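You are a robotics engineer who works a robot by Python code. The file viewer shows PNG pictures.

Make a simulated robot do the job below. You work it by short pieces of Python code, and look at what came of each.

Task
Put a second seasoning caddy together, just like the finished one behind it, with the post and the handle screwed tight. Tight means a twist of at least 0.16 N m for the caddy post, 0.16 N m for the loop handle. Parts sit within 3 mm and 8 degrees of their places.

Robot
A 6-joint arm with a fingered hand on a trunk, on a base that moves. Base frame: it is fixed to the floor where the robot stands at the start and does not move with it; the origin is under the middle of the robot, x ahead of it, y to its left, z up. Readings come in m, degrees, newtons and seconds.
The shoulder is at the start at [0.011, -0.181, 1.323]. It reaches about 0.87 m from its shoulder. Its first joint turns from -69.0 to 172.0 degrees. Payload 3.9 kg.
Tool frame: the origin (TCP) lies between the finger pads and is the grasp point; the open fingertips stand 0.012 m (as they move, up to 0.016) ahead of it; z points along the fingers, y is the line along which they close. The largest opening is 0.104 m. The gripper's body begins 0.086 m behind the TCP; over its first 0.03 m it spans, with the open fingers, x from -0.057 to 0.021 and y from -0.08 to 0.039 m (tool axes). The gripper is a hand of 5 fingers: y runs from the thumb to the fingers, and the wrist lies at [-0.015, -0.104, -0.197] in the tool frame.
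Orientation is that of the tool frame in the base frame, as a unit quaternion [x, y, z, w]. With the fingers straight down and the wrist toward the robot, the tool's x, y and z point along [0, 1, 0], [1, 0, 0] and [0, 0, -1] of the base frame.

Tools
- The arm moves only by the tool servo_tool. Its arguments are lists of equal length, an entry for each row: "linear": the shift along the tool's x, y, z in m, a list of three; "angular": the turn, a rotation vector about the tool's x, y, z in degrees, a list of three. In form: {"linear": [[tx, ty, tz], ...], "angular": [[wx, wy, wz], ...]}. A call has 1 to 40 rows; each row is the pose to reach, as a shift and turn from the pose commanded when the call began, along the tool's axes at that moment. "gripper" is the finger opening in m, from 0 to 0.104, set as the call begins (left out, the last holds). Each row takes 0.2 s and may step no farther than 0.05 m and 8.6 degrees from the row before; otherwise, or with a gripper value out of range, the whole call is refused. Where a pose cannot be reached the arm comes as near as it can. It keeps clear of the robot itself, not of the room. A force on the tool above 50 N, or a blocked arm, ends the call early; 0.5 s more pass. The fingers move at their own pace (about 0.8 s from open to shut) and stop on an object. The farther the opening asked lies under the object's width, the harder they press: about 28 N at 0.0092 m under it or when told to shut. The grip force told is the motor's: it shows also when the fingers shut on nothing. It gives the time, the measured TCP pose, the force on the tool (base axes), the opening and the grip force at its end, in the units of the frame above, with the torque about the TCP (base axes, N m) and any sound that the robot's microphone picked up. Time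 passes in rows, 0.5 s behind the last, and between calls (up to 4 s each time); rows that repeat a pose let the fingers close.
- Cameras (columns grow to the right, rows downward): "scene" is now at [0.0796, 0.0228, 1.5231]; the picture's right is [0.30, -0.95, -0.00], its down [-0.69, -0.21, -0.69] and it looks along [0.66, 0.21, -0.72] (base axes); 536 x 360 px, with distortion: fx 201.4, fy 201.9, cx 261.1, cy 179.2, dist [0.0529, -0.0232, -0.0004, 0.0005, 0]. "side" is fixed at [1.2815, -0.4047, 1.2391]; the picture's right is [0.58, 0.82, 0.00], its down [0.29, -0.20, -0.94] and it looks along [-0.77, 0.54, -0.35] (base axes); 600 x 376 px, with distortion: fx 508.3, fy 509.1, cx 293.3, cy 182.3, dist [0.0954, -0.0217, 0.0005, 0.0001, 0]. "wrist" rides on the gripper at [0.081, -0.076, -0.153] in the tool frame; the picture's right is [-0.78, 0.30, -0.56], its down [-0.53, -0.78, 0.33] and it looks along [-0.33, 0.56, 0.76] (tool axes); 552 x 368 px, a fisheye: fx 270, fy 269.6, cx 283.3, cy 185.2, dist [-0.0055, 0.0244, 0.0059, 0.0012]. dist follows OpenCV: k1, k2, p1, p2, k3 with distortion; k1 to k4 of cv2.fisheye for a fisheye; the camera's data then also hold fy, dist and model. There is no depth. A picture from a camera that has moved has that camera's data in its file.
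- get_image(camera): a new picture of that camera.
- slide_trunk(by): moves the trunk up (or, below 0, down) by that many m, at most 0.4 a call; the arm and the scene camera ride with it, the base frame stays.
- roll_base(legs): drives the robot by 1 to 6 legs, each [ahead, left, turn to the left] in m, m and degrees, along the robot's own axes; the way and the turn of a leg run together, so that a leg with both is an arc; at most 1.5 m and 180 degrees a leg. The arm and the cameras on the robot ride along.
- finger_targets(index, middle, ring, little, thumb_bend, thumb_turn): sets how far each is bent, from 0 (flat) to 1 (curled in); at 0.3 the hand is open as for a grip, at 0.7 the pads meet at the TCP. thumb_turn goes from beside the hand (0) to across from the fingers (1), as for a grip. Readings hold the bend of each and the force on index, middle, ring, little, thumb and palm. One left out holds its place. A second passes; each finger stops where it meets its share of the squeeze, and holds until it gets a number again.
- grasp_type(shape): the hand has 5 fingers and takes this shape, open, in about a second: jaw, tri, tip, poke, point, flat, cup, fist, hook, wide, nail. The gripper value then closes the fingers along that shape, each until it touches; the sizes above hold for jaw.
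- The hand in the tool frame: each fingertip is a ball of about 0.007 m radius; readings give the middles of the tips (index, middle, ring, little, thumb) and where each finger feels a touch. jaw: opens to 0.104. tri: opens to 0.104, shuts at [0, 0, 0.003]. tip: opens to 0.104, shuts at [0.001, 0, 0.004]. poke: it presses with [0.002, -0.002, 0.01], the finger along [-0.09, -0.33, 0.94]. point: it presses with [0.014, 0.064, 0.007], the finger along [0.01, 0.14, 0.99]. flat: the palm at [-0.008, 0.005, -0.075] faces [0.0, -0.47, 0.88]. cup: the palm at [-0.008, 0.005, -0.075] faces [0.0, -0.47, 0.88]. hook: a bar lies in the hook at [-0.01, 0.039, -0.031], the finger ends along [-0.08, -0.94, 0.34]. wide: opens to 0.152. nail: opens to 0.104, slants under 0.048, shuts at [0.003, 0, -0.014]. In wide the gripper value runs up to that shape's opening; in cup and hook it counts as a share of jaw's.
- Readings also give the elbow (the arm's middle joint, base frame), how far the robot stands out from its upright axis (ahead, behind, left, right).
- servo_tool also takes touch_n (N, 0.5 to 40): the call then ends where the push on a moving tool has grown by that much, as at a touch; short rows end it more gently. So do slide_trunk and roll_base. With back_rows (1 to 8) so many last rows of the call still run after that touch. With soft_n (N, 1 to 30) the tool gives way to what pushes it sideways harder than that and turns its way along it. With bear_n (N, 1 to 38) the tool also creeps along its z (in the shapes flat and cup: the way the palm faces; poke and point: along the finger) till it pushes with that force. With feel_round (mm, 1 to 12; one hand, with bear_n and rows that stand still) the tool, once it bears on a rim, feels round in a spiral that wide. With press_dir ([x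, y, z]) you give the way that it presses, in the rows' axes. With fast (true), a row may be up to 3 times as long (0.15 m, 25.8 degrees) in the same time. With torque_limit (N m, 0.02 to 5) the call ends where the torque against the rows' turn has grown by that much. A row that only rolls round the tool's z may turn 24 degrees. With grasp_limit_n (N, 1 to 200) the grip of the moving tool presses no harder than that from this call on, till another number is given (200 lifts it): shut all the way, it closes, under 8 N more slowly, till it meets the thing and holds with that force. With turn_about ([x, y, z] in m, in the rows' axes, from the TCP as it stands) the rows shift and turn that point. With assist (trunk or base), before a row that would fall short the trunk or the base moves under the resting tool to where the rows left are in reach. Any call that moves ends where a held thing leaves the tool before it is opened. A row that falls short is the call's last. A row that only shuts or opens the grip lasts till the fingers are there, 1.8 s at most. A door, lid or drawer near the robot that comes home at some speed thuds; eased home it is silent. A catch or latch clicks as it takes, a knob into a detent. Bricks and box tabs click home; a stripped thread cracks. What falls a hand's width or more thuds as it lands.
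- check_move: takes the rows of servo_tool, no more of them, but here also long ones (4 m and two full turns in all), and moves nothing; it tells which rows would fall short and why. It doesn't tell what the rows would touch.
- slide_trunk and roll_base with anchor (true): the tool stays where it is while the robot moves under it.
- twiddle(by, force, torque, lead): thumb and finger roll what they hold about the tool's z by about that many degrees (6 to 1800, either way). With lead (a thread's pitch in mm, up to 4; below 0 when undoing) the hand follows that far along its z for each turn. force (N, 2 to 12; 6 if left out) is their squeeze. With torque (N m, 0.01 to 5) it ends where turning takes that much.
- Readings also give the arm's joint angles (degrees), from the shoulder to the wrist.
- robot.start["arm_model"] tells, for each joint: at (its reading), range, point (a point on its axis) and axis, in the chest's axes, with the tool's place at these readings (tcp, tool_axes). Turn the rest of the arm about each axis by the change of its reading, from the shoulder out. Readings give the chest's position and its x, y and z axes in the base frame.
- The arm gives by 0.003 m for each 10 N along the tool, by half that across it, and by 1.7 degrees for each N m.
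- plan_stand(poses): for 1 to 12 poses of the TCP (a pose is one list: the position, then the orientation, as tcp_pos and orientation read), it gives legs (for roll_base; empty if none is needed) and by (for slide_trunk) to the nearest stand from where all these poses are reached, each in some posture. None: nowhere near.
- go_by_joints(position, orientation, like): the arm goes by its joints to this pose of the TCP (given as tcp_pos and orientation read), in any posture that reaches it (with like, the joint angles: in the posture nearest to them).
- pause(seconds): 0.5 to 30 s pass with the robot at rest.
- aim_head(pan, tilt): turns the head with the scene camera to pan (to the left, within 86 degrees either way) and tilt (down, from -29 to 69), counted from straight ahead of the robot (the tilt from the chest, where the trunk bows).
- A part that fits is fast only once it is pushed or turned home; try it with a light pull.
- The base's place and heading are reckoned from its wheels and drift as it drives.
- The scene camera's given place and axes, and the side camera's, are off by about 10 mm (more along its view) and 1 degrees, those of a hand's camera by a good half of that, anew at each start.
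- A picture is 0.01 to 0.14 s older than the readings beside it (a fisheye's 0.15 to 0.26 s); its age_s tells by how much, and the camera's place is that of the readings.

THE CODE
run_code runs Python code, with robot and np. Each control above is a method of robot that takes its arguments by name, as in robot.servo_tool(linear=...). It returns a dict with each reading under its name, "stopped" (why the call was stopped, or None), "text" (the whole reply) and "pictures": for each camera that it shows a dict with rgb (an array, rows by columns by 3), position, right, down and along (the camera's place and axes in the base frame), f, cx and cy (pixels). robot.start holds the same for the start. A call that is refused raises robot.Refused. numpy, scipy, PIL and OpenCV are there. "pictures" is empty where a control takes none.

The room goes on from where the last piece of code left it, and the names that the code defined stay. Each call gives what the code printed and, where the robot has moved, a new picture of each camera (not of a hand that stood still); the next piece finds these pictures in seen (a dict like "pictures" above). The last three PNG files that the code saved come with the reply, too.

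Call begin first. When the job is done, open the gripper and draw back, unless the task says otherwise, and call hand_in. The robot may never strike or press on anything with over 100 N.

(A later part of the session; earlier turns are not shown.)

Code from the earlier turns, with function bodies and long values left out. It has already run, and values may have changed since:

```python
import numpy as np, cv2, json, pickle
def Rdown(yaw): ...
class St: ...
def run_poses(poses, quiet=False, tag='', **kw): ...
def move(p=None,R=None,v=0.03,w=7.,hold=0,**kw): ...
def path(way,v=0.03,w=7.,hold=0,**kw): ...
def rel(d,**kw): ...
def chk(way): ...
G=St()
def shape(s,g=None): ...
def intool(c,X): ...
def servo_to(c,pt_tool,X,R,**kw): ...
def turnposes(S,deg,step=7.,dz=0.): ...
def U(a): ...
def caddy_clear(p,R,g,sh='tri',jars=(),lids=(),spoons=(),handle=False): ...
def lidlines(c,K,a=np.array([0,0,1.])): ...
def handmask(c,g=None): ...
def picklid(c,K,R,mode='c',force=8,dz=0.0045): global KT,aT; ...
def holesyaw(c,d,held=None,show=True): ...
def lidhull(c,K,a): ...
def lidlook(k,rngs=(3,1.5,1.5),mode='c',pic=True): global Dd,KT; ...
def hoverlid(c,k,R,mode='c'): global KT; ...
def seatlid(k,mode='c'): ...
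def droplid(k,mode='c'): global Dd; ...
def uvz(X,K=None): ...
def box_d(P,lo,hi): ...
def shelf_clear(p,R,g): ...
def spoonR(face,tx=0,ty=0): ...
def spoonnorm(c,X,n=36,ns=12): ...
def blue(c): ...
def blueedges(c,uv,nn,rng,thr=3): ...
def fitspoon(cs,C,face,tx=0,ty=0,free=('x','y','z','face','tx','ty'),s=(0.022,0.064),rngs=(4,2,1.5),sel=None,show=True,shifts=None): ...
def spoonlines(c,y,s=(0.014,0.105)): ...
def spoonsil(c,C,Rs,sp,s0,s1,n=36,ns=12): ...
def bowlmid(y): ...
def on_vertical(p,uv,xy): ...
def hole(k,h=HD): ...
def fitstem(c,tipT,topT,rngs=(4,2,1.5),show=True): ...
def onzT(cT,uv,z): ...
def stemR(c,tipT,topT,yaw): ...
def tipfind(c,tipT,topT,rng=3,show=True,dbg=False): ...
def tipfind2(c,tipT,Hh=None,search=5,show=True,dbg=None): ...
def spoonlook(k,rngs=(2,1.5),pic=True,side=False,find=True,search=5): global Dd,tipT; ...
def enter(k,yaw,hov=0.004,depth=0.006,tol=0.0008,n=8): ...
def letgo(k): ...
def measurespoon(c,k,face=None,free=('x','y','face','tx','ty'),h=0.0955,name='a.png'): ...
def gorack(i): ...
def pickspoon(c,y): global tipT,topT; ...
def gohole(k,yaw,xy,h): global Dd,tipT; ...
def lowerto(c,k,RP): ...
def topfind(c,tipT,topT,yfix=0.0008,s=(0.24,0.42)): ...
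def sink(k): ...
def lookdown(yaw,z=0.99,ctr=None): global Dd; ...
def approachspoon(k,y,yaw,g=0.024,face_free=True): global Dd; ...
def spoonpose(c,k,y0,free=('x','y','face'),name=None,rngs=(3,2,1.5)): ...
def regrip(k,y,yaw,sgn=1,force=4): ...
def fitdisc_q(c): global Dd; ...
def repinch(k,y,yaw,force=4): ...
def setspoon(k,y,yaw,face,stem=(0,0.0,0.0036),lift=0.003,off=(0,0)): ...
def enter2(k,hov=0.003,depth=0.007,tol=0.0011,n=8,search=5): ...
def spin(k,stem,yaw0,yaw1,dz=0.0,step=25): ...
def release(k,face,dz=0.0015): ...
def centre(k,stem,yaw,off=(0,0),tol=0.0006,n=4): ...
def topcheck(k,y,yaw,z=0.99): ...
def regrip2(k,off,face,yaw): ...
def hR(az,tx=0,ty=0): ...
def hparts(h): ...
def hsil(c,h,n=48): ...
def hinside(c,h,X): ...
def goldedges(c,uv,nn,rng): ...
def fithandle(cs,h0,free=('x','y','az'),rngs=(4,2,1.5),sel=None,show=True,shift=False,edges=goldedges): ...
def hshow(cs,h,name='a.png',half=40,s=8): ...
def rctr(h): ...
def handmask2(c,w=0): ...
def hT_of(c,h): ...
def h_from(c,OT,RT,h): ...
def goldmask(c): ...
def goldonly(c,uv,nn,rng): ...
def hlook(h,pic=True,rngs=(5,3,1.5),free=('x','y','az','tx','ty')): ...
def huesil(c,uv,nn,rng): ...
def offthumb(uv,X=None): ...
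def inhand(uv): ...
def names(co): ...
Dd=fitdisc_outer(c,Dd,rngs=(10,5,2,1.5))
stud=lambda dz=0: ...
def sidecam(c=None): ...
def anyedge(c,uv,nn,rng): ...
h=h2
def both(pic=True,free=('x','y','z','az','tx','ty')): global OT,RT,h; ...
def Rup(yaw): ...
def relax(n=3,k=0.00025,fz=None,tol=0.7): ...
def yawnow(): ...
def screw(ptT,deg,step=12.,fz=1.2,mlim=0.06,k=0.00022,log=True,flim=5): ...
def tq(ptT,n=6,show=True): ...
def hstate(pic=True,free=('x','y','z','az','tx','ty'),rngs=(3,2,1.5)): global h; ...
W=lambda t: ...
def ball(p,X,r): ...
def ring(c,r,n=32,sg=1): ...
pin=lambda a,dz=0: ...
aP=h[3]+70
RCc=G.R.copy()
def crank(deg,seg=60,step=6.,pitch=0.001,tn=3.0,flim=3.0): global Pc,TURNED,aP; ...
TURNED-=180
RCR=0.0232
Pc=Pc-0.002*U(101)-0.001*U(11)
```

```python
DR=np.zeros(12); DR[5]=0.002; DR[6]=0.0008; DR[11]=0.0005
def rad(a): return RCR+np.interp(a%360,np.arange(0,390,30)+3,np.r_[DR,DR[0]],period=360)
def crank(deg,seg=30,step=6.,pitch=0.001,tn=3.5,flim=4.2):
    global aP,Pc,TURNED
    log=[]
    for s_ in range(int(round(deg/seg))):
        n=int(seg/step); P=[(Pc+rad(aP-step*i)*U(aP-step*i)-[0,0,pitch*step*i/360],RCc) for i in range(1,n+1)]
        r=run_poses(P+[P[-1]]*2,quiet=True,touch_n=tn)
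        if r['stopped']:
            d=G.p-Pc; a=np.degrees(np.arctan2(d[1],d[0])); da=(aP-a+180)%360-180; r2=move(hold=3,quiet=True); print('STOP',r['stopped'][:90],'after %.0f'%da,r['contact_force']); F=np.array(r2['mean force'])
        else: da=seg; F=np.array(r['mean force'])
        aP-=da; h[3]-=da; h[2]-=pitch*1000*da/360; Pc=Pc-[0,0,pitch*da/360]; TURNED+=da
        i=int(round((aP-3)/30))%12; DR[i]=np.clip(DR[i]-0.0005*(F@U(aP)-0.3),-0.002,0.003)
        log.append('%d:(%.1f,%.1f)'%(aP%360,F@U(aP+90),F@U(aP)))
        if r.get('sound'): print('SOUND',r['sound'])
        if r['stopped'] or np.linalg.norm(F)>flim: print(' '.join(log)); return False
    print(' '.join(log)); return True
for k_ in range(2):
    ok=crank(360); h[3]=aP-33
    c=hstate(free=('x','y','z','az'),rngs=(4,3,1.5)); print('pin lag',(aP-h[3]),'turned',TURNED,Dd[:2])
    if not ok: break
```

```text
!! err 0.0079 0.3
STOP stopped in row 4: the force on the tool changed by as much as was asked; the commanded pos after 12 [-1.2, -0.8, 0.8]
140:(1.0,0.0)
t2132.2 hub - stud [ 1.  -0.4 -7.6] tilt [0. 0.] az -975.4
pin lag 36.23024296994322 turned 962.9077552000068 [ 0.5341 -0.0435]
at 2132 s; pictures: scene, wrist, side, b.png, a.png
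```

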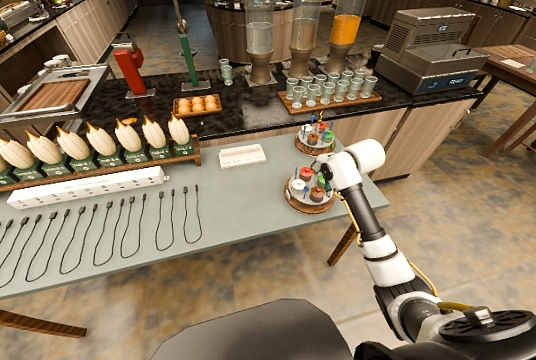

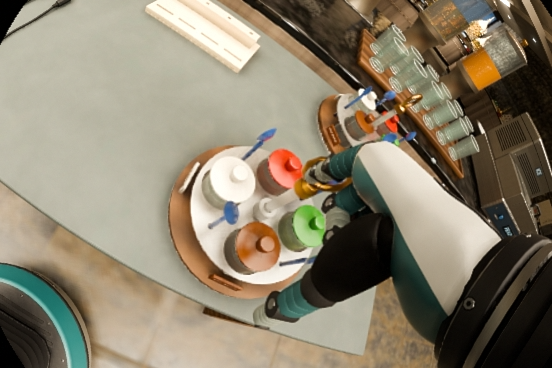

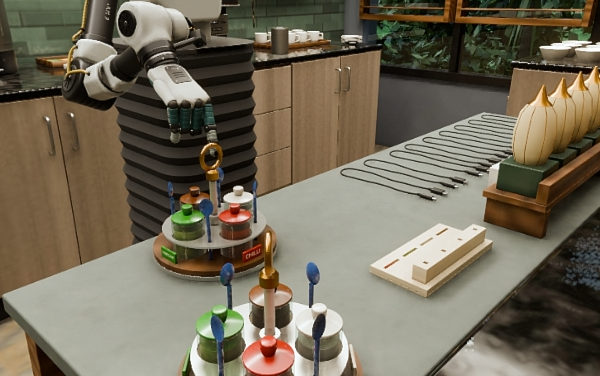

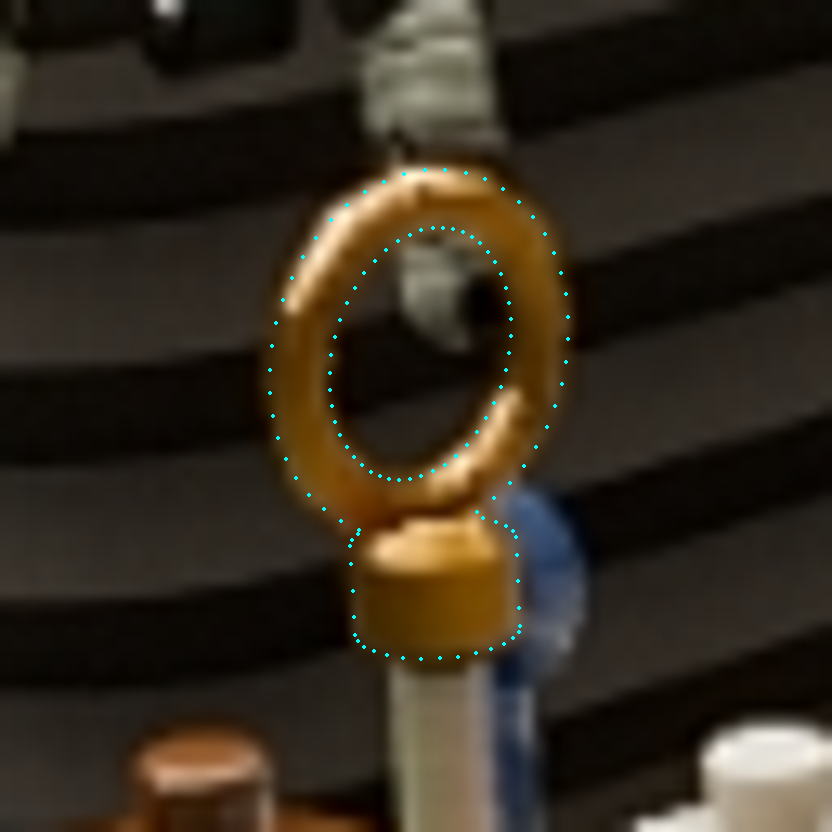

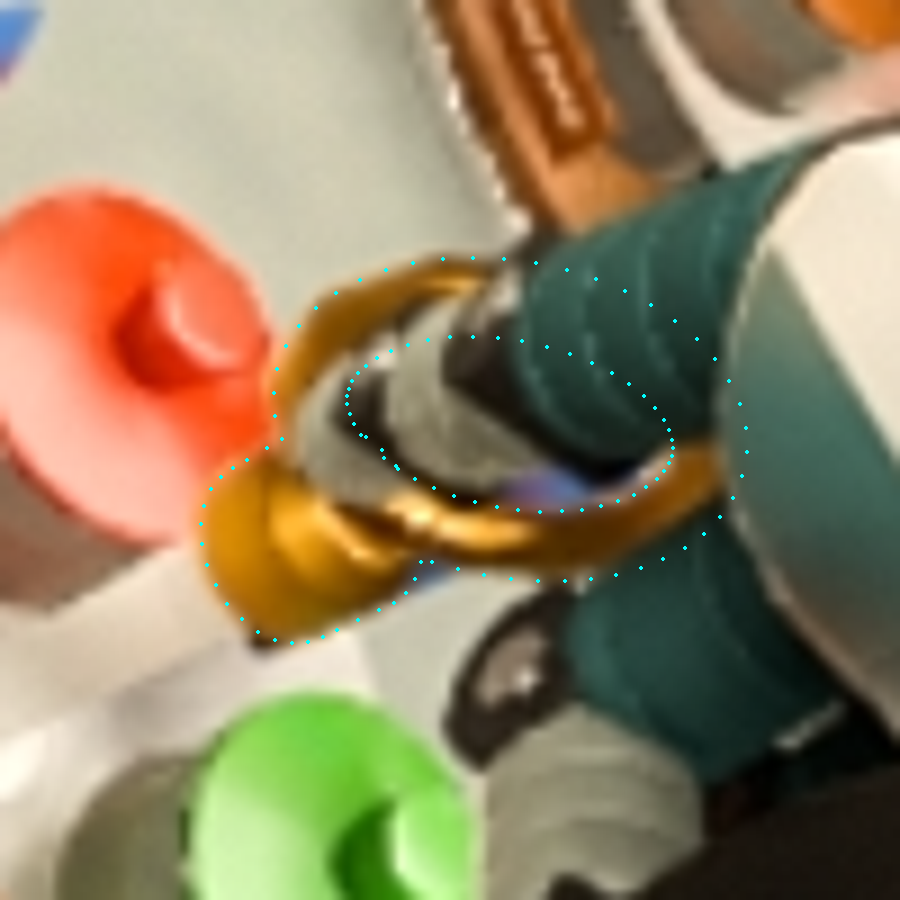

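```python
for k_ in range(3):
    ok=crank(360); h[3]=aP-33
    c=hstate(free=('x','y','z','az'),rngs=(4,3,1.5)); print('pin lag',(aP-h[3]),'turned',TURNED,Dd[:2])
    if not ok: break
print((DR*1000).round(1))
```

```text
110:(2.1,-0.4) 80:(1.5,-0.2) 50:(1.8,-0.3) 20:(1.8,-0.1) 350:(2.5,0.6) 320:(1.5,1.6) 290:(2.3,0.8) 260:(2.0,0.5) 230:(2.1,0.3) 200:(1.6,0.4) 170:(2.2,-1.3) 140:(2.8,-3.5)
t2152.1 hub - stud [ 0.6  0.3 -8.7] tilt [0. 0.] az -1323.0
pin lag 23.876978152727816 turned 1322.9077552000067 [ 0.5344 -0.0431]
[-0.1  0.2  0.3  0.2  0.4  3.   1.6 -0.1  0.  -0.1 -0.3 -0.1]
at 2152 s; pictures: scene, wrist, side, b.png, a.png
```

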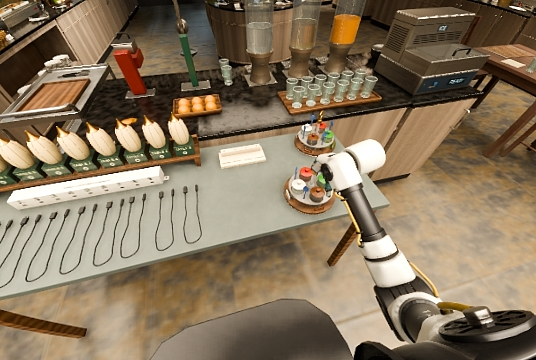

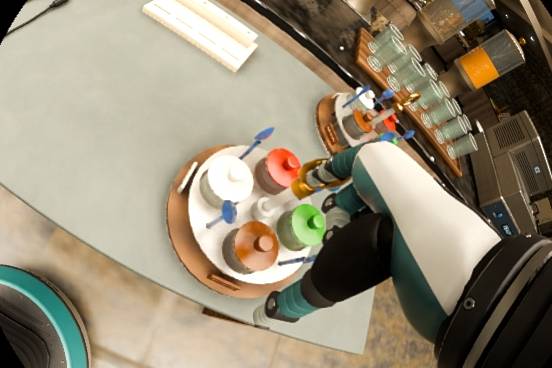

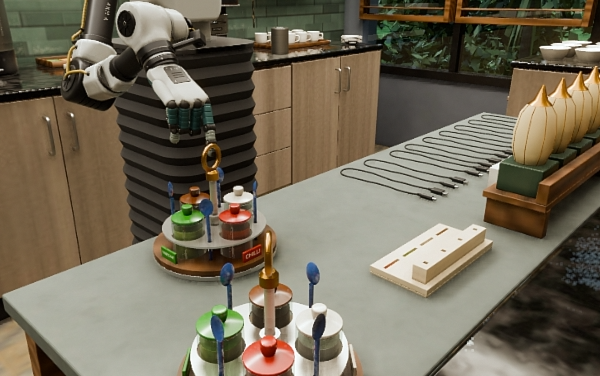

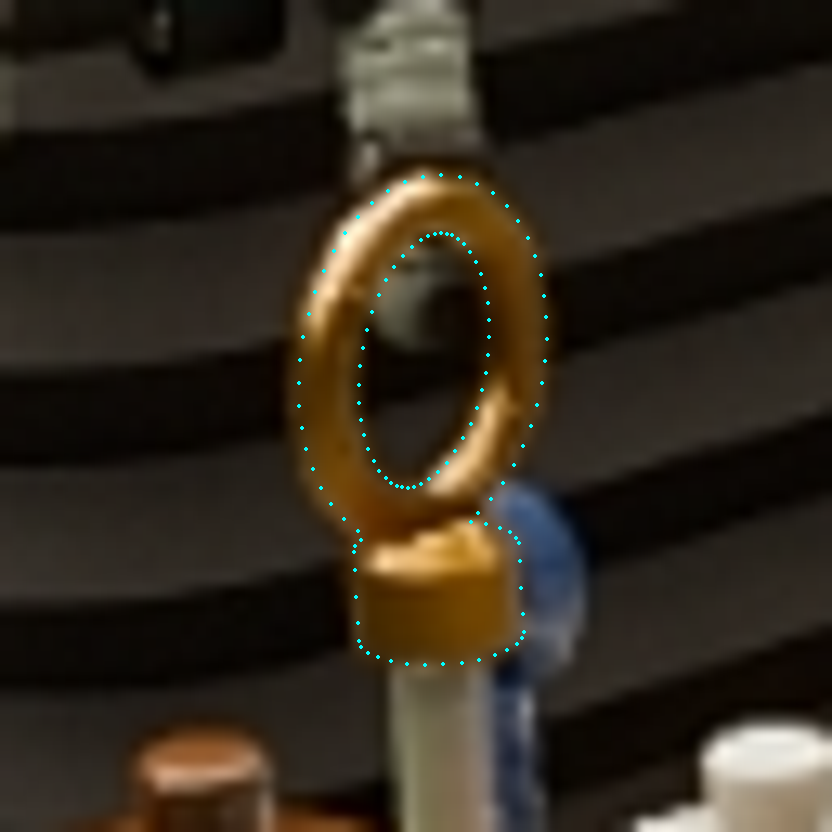

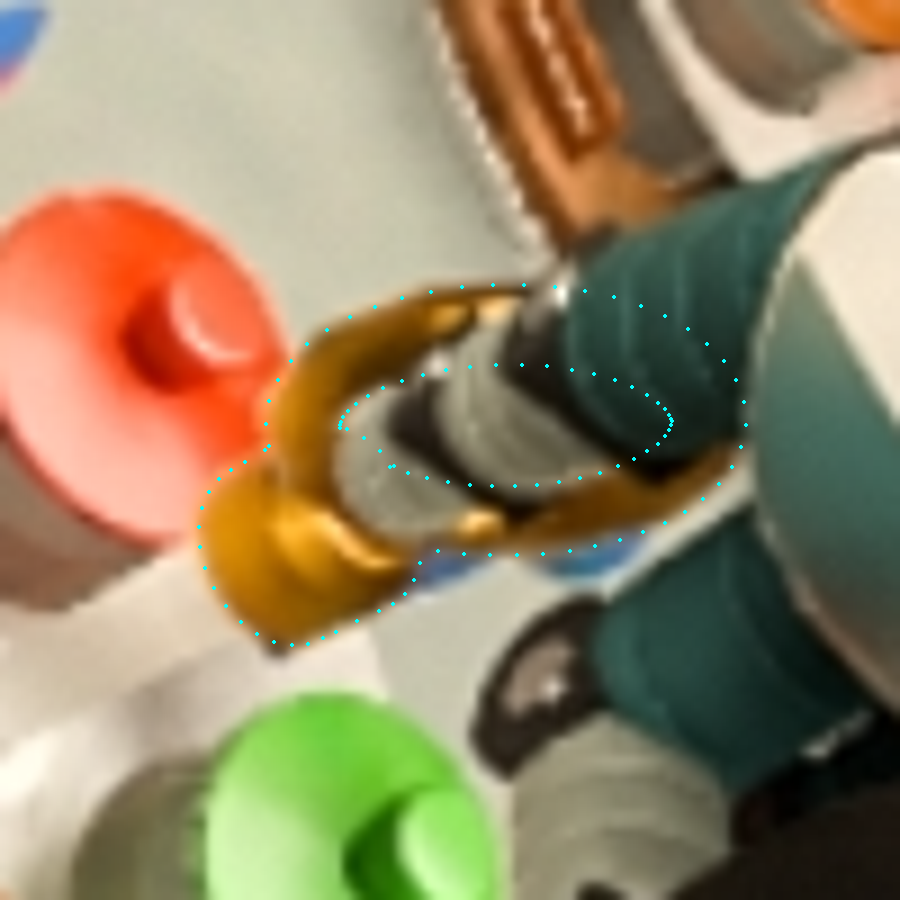

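```python
def unload(a=14):
    P=[(Pc+rad(aP+a*i/2)*U(aP+a*i/2),RCc) for i in (1,2)]; run_poses(P+[P[-1]],quiet=True)
    P=[(Pc+rad(aP+a*i/2)*U(aP+a*i/2),RCc) for i in (1,)]; run_poses(P,quiet=True)
def crank2(deg):
    global LOGF
    for s_ in range(int(deg/30)):
        F=np.array(G.last.get('mean force',G.last['contact_force']))
        if abs(F@U(aP))>1.0: unload()
        ok=crank(30,tn=4.0,flim=4.5)
        F=np.array(G.last.get('mean force',G.last['contact_force']))
        if F@U(aP+90)>3.3 or (not ok and np.linalg.norm(F)>2.5): return False
    return True
import io,contextlib
def quietly(f,*a,**k):
    b=io.StringIO()
    with contextlib.redirect_stdout(b): x=f(*a,**k)
    print(b.getvalue().replace('\n',' ')); return x
move(hold=2,quiet=True)
for k_ in range(3):
    ok=quietly(crank2,360); h[3]=aP-30
    c=hstate(free=('x','y','z','az'),rngs=(4,3,1.5)); print('pin lag',(aP-h[3]),'turned',TURNED,Dd[:2])
    if not ok: break
```

```text
110:(2.2,-0.2) 80:(2.5,-1.8) 50:(1.4,-0.4) !! err 0.0081 0.6 STOP stopped in row 5: the force on the tool changed by as much as was asked; the commanded pos after 12 [-1.2, 2.0, -0.2] 39:(1.6,0.3) !! err 0.0108 0.5 STOP stopped in row 3: the force on the tool changed by as much as was asked; the commanded pos after 3 [-1.6, 3.3, -1.1] 36:(2.9,0.8) 
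t2165.3 hub - stud [ 0.5 -0.3 -8.9] tilt [0. 0.] az -1420.5
pin lag 16.92242446575824 turned 1427.375973617349 [ 0.5339 -0.043 ]
at 2165 s; pictures: scene, wrist, side, b.png, a.png
```

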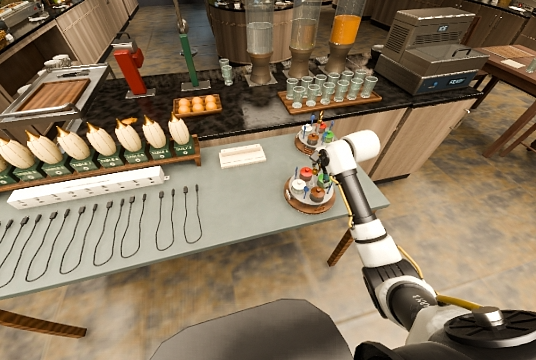

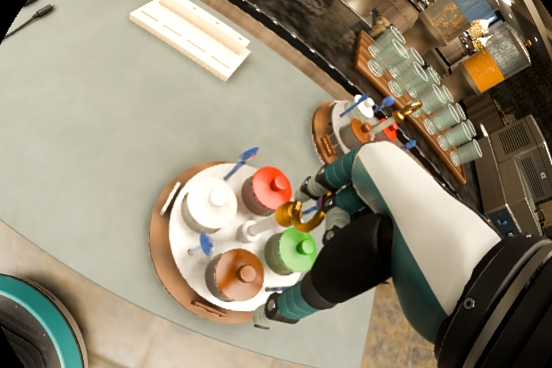

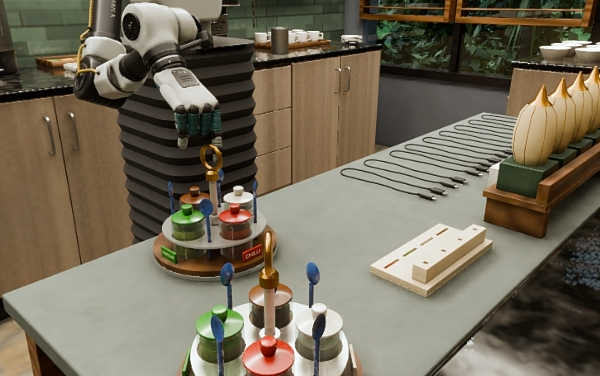

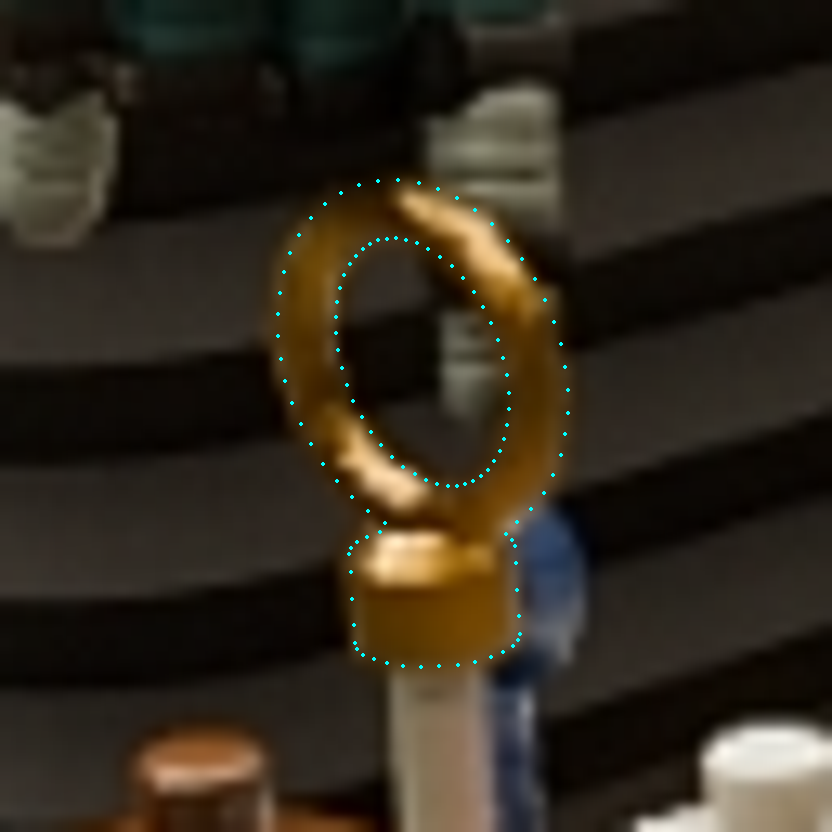

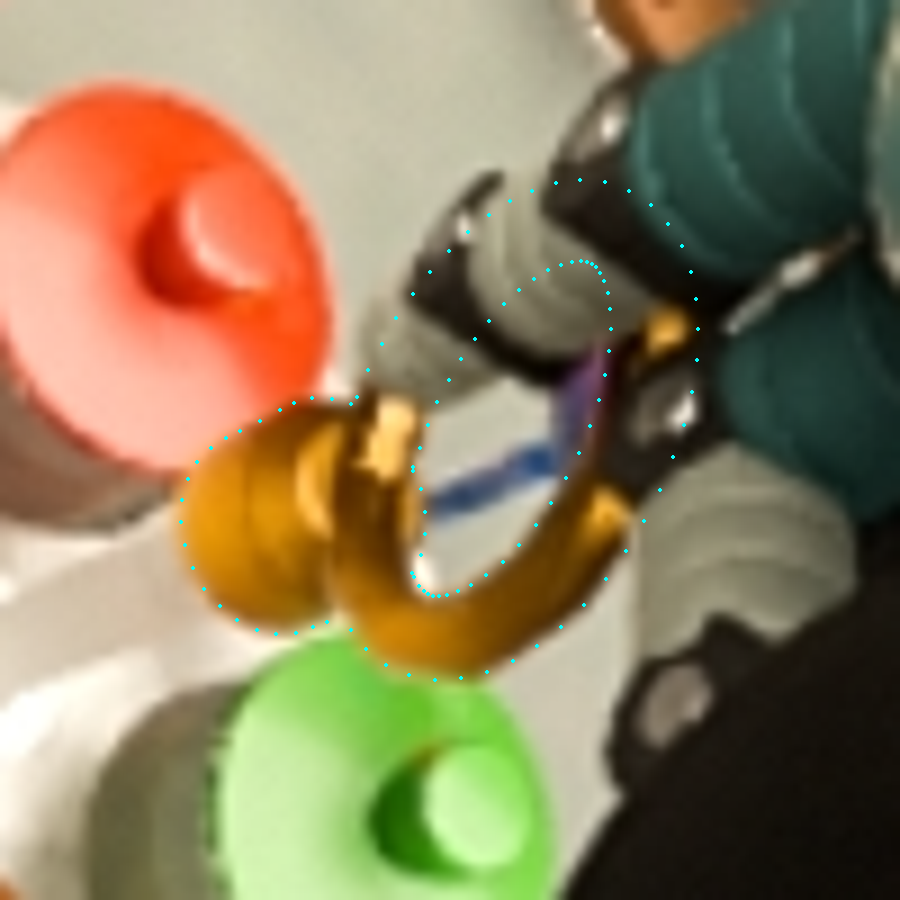

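```python
P=[(Pc+rad(aP+8*i)*U(aP+8*i),RCc) for i in range(1,5)]; run_poses(P+[P[-1]]*2)
r=rel([0,0,0.05],v=0.006,touch_n=2,hold=1); assert r['stopped'] is None
shape('jaw',0.036); h[3]=h[3]%360
RH=Rdown(-56); ptB=np.array([-0.002,0.0008,0.0112])
way=[(np.r_[Dd[:2],1.035],Rdown(-20)),(np.r_[Dd[:2],1.035],RH)]; print(chk(way+[(np.r_[Dd[:2],0.946],RH),(np.r_[Dd[:2],0.946],Rdown(-90))]))
path(way,v=0.012,w=6,hold=4,quiet=True)
c=hstate(free=('x','y','z','az','tx','ty'),rngs=(4,3,1.5))
for yaw in (-56,-75,-90): print(caddy_clear(h[:3]/1000+[0,0,0.0112],Rdown(yaw),0.036,'tri',(),(0,1,2,3),(0,1,2,3)))
```

```text
t2167 p [ 0.4881 -0.0338  0.9788] yaw10.6 F [-0.2, -0.7, -0.3] w 0.0891 ff [0.0, 0.0, 0.1, 0.0, 0.1, 0.1]   | mean force: [0.15, 0.09, -0.33]
 t2169 p [ 0.4885 -0.0332  1.0266] yaw10.6 F [0.1, -0.2, 0.0] w 0.0891 ff [0.0, 0.0, 0.1, 0.1, 0.1, 0.0]  
(np.float64(0.0), np.float64(13.0), array([  42.,    2.,    0.,   56.,  -36., -102.,   94.]))
t2175.4 hub - stud [ 0.3  0.1 -9. ] tilt [ 0.1 -0.3] az 20.0
{'post': 10, 'disc': 81, 'hub': 66, 'l0': 43, 'l1': 37, 'l2': 48, 'l3': 35, 's0': 48, 's1': 33, 's2': 41, 's3': 28}
{'post': 11, 'disc': 81, 'hub': 66, 'l0': 48, 'l1': 36, 'l2': 50, 'l3': 36, 's0': 41, 's1': 38, 's2': 34, 's3': 31}
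{'post': 11, 'disc': 81, 'hub': 66, 'l0': 50, 'l1': 36, 'l2': 46, 'l3': 35, 's0': 35, 's1': 44, 's2': 30, 's3': 36}
at 2175 s; pictures: scene, wrist, side, b.png, a.png
```

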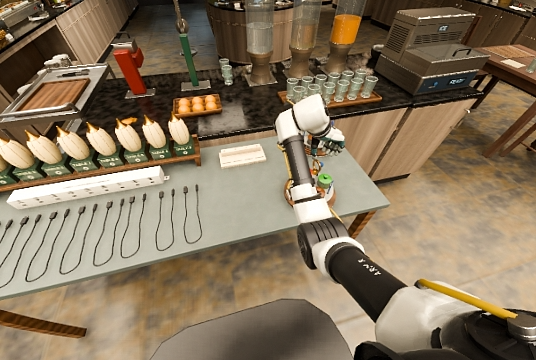

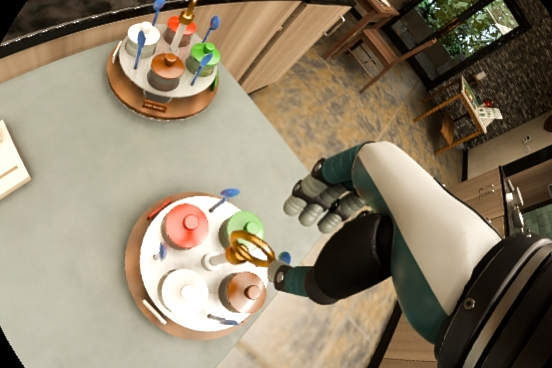

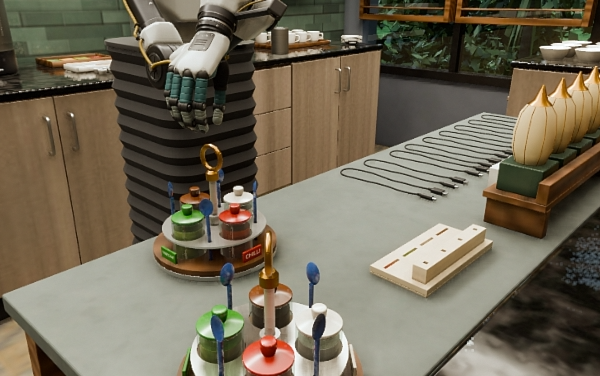

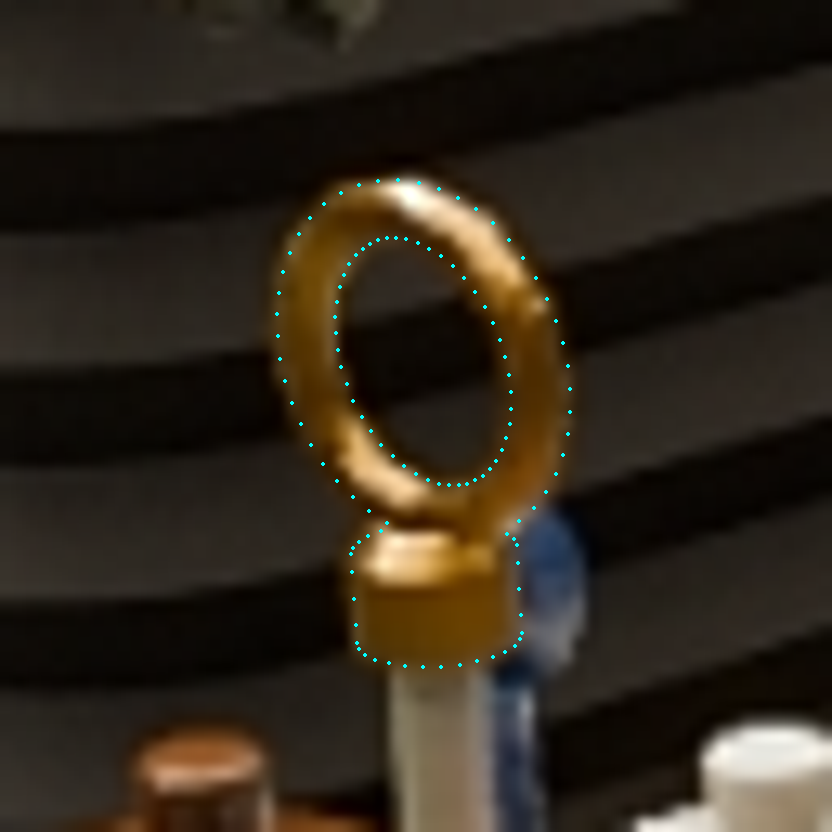

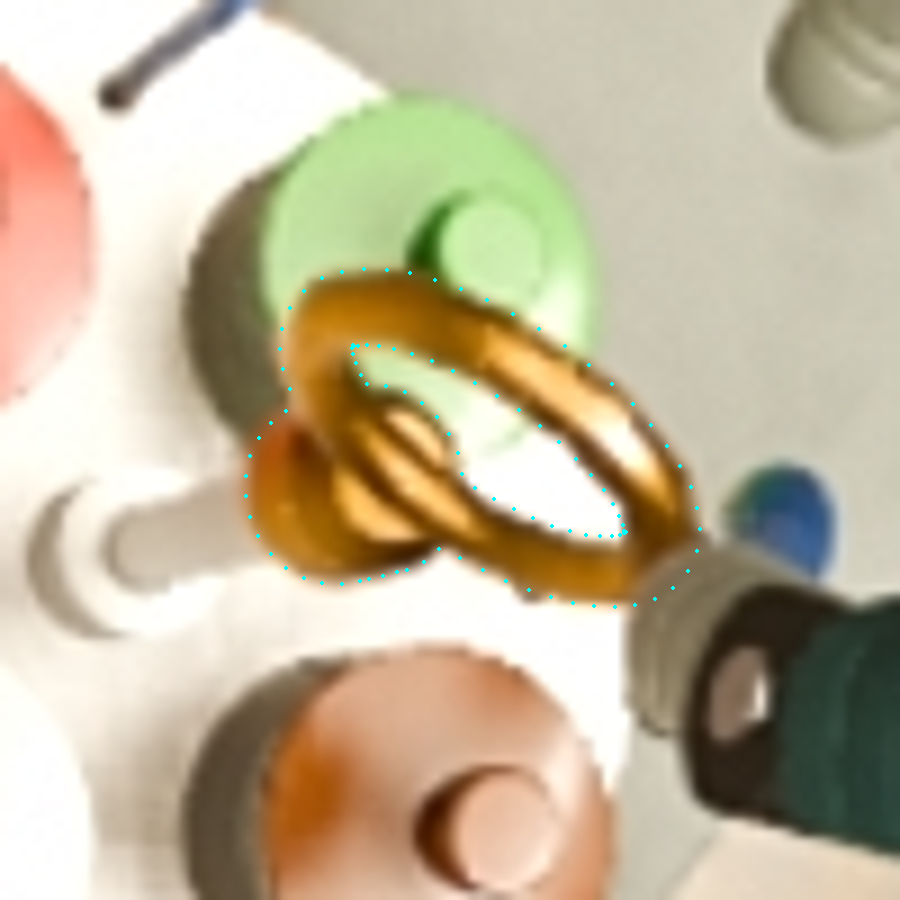

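```python
ptB=np.array([-0.002,0.0008,0.0095]); h[4:6]=0
servo_to(c,ptB,h[:3]/1000+[0,0,0.068],RH,v=0.005,hold=4)
c=hstate(pic=False,free=('x','y','z','az'))
servo_to(c,ptB,h[:3]/1000+[0,0,0.064],RH,v=0.004,hold=1)
r=rel([0,0,-0.064],v=0.004,touch_n=1.8,hold=1); assert r['stopped'] is None; move(hold=4,quiet=True)
c=hstate(free=('x','y','az')); e=intool(c,h[:3]/1000)-ptB; print('offset',(e*1000).round(1),'by disc',((intool(c,stud(-0.009))-ptB)*1000).round(1))
M0z=tq(ptB,12)
```

```text
t2177.3 hub - stud [ 0.1 -0.1 -8.2] tilt [0. 0.] az 19.3
 t2182 p [ 0.5378 -0.0419  0.9454] yaw-55.9 F [-0.5, -0.3, 0.2] w 0.036 ff [0.0, 0.0, 0.0, 0.0, 0.1, 0.0]  
t2182.8 hub - stud [ 0.3  0.4 -8.2] tilt [0. 0.] az 20.0
offset [ 0.6 -1.2 -1. ] by disc [ 0.1 -1.  -0.1]
F [ 0.   -0.09  0.03] M [ 0.008  0.002 -0.001] Mz each [ 0.01 -0.   -0.01 -0.02  0.02  0.01 -0.    0.02 -0.    0.04 -0.03 -0.05] [0.0, 0.1, 0.0, 0.1, 0.0, 0.0]
at 2189 s; pictures: scene, wrist, side, b.png, a.png
```

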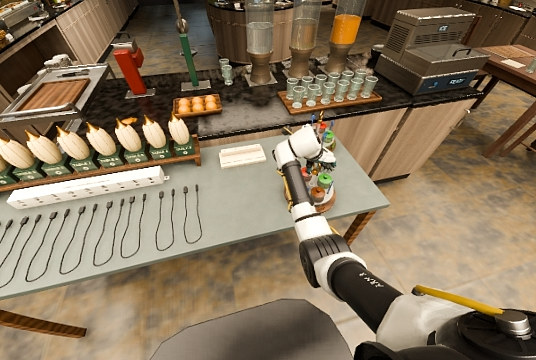

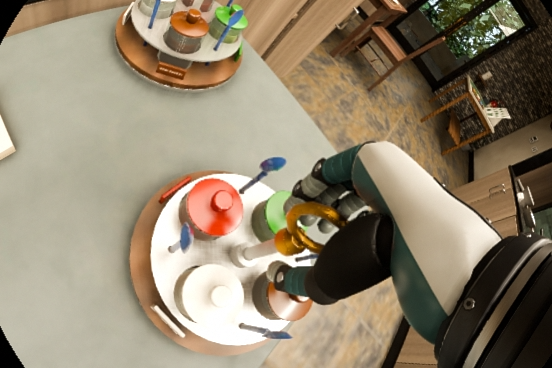

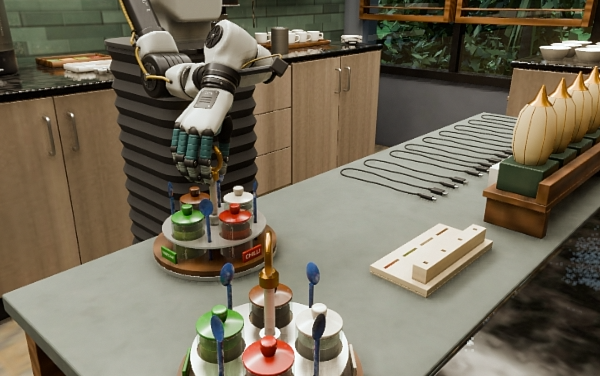

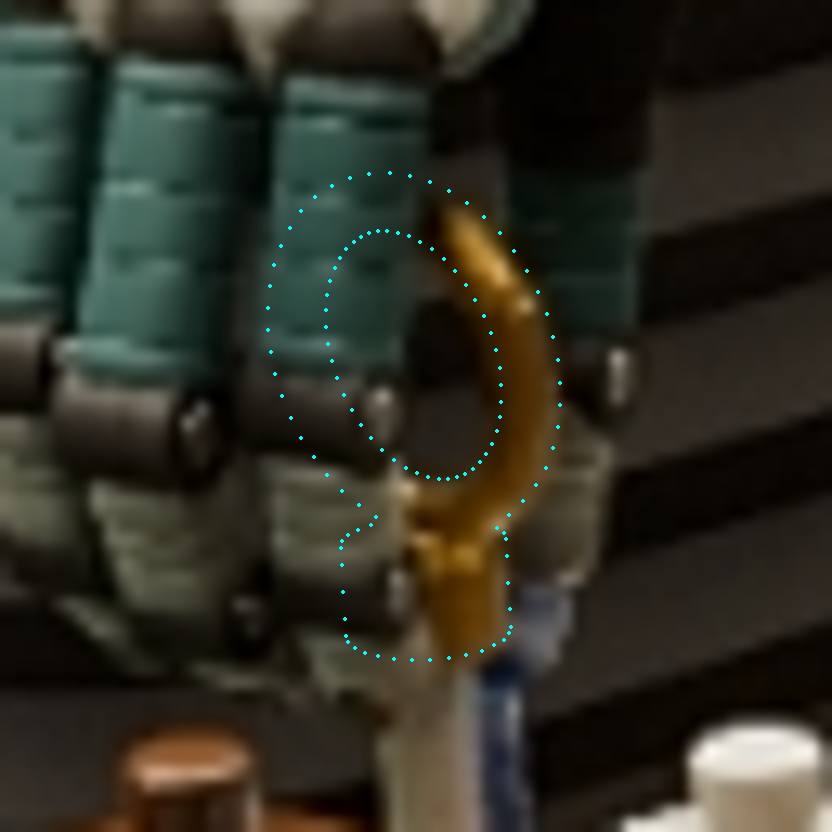

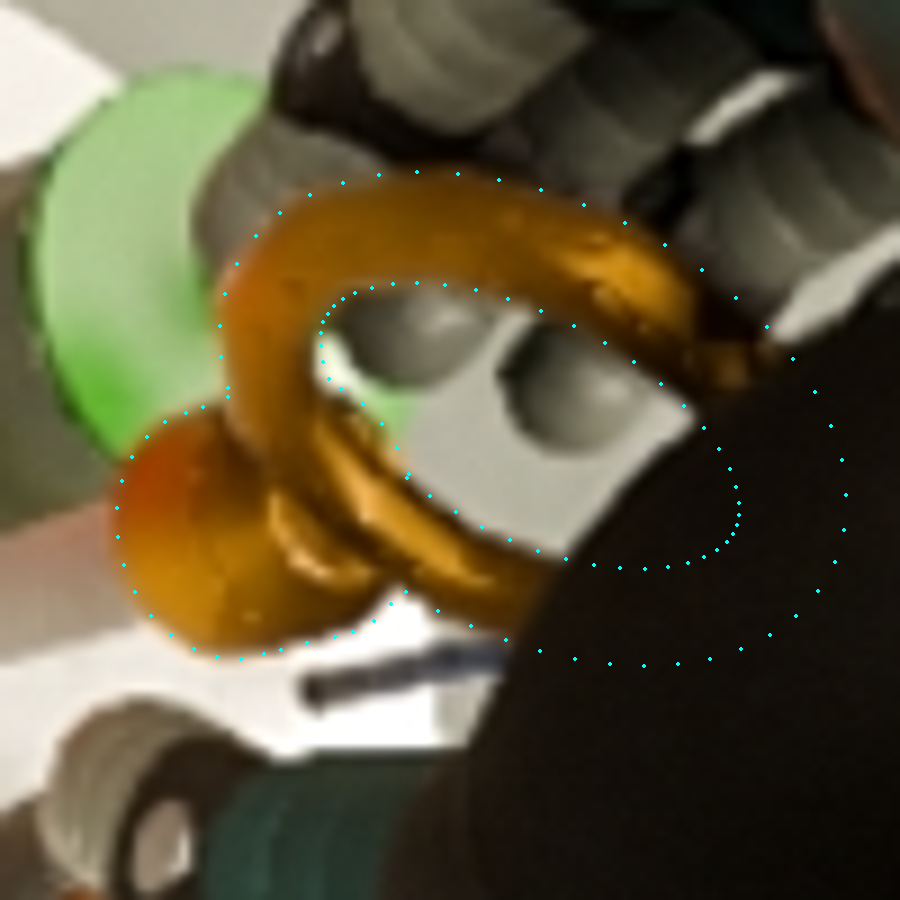

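```python
move(gripper=0.027,hold=4,grasp_limit_n=4,quiet=True)
r=move(gripper=0.010,hold=10,grasp_limit_n=4); print(r.get('touch')); relax(3,fz=0)
r=move(gripper=0.006,hold=8,grasp_limit_n=12); relax(3,fz=0)
r=move(gripper=0.002,hold=8,grasp_limit_n=24); relax(3,fz=0); print(G.last['fingertips'],G.last.get('touch'))
ptA=np.array([-0.0022,-0.0002,0.0095]); tq(ptA,6)
c=hstate(free=('x','y','az'))
```

```text
t2194 p [ 0.5378 -0.0418  0.9454] yaw-56.0 F [0.2, 1.0, 0.6] w 0.018 ff [1.4, 0.8, 0.0, 0.0, 2.9, 0.1]   | mean force: [-0.12, 0.38, -0.06]
[[0.0038, 0.0099, 0.0034], [-0.0072, 0.0101, 0.0043], None, None, [-0.0001, -0.01, 0.004]]
  F [-0.24  0.35  0.06] z 0.9454
 t2197 p [ 0.5376 -0.0415  0.9456] yaw-55.9 F [-0.8, 2.1, -0.1] w 0.0153 ff [3.2, 2.8, 0.0, 0.1, 7.6, 0.0]   | mean force: [-0.72, 1.51, -0.24]
  F [-0.9   1.54 -0.05] z 0.9456
  F [-1.04  1.19 -0.03] z 0.9456
  F [ 1.69 -0.47 -0.12] z 0.9450
 t2203 p [ 0.5376 -0.0411  0.9444] yaw-56.0 F [0.0, 0.6, -0.9] w 0.0137 ff [6.8, 8.3, 0.0, 0.0, 14.5, 0.0]   | mean force: [0.77, 0.15, 0.04]
  F [ 0.21  0.56 -0.06] z 0.9444
[[0.0065, 0.0134, 0.0042], [-0.0105, 0.0139, 0.0033], [-0.0265, 0.0094, 0.0006], [-0.0429, 0.0097, -0.0119], [0.0008, -0.0147, 0.0038]] [[0.0029, 0.0095, 0.0035], [-0.0079, 0.0109, 0.004], None, None, [-0.0003, -0.0093, 0.0035]]
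F [ 0.2   0.32 -0.04] M [ 0.004 -0.005 -0.018] Mz each [ 0.01 -0.05 -0.01 -0.02 -0.02 -0.02] [6.8, 8.3, 0.0, 0.0, 14.5, 0.0] 
t2207.3 hub - stud [ 0.4  0.7 -8.2] tilt [0. 0.] az 21.8
at 2207 s; pictures: scene, wrist, side, b.png, a.png
```

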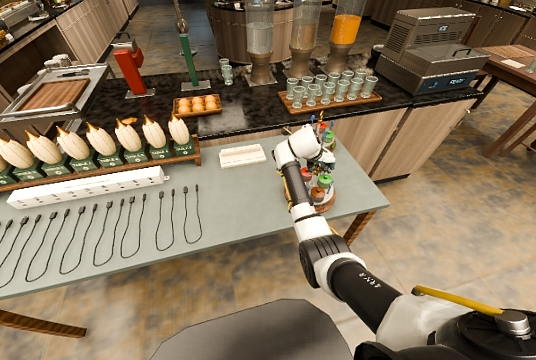

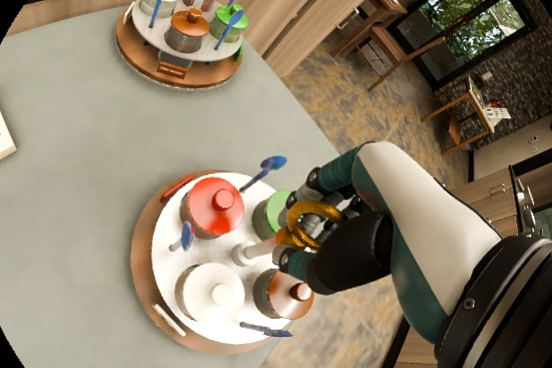

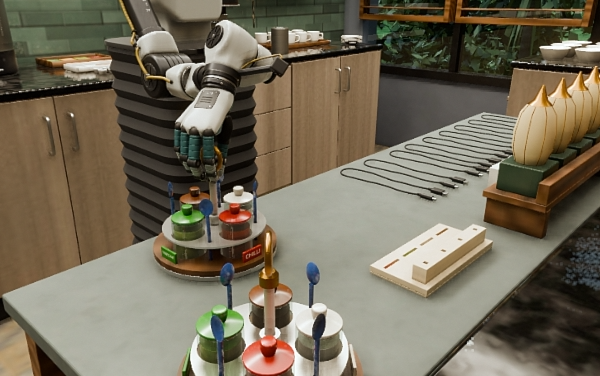

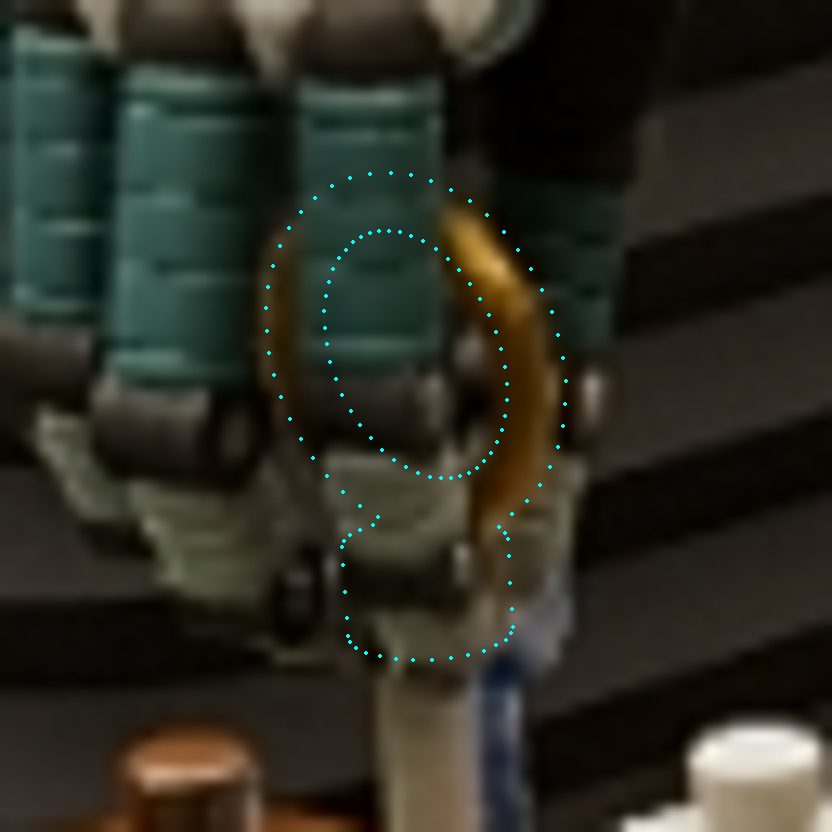

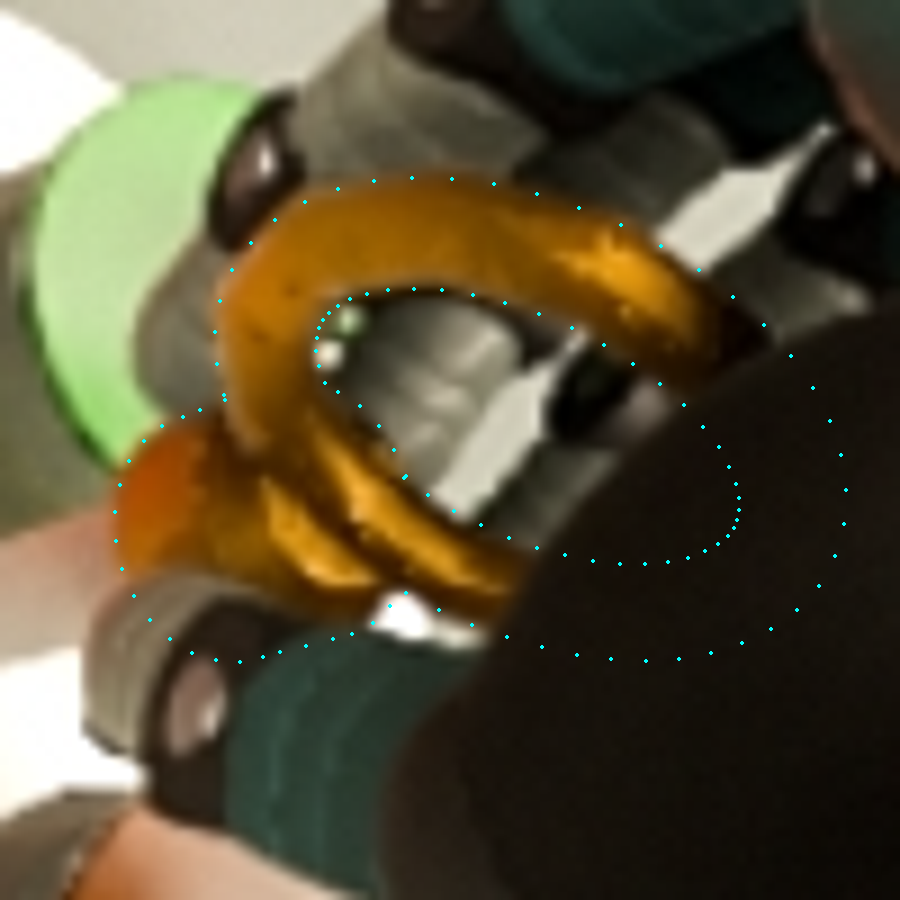

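```python
r=move(gripper=0.0,hold=8,grasp_limit_n=40); F=relax(3,fz=0)
def tighten(ptT,target,step=2.5,maxdeg=28):
    done=0; F=np.array(move(hold=2,quiet=True)['mean force'])
    while done<maxdeg:
        S=G.p+G.R@ptT; corr=np.r_[np.clip(F[:2]*0.0002,-0.0008,0.0008),np.clip(F[2]*0.0002,-0.0005,0.0005)]
        P=[(p+corr,R) for p,R in turnposes(S,-step,1.)]
        r=run_poses(P+[P[-1]],quiet=True); done+=step
        if r.get('sound'): print('SOUND',r['sound'])
        print('yaw %.1f'%yawnow(),end=' '); m=tq(ptT,4); F=np.array(G.last['mean force'])
        if m>target-0.02:
            m=tq(ptT,8)
            if m>target: return True
        if np.hypot(*F[:2])>5 or r['stopped']: print(r['stopped']); return False
    return False
ok=tighten(ptA,0.225,maxdeg=20); print(ok)
c=hstate(free=('x','y','az'),rngs=(5,3,1.5))
```

```text
t2209 p [ 0.5379 -0.0411  0.9445] yaw-55.9 F [1.2, 0.6, -0.4] w 0.013 ff [11.1, 11.2, 0.0, 0.1, 16.1, 0.1]   | mean force: [1.29, 0.36, -0.02]
  F [ 1.36  1.06 -0.1 ] z 0.9445
  F [1.57 0.35 0.07] z 0.9445
  F [ 0.44 -0.27 -0.1 ] z 0.9445
yaw -58.0 F [ 1.08 -0.   -0.14] M [ 0.005  0.003 -0.024] Mz each [-0.031 -0.031 -0.031 -0.001] [8.2, 11.0, 0.1, 0.1, 14.2, 0.1] 
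yaw -60.5 F [2.93 1.83 0.04] M [0.01  0.025 0.003] Mz each [ 0.001  0.011  0.021 -0.019] [12.5, 15.4, 0.0, 0.1, 22.0, 0.0] 
yaw -63.0 F [ 5.96  3.3  -0.14] M [-0.052  0.014  0.079] Mz each [0.102 0.072 0.052 0.092] [10.0, 13.6, 0.0, 0.0, 21.4, 0.1] 
None
False
t2223.1 hub - stud [ 0.4 -0.8 -8.2] tilt [0. 0.] az 22.9
at 2223 s; pictures: scene, wrist, side, b.png, a.png
```

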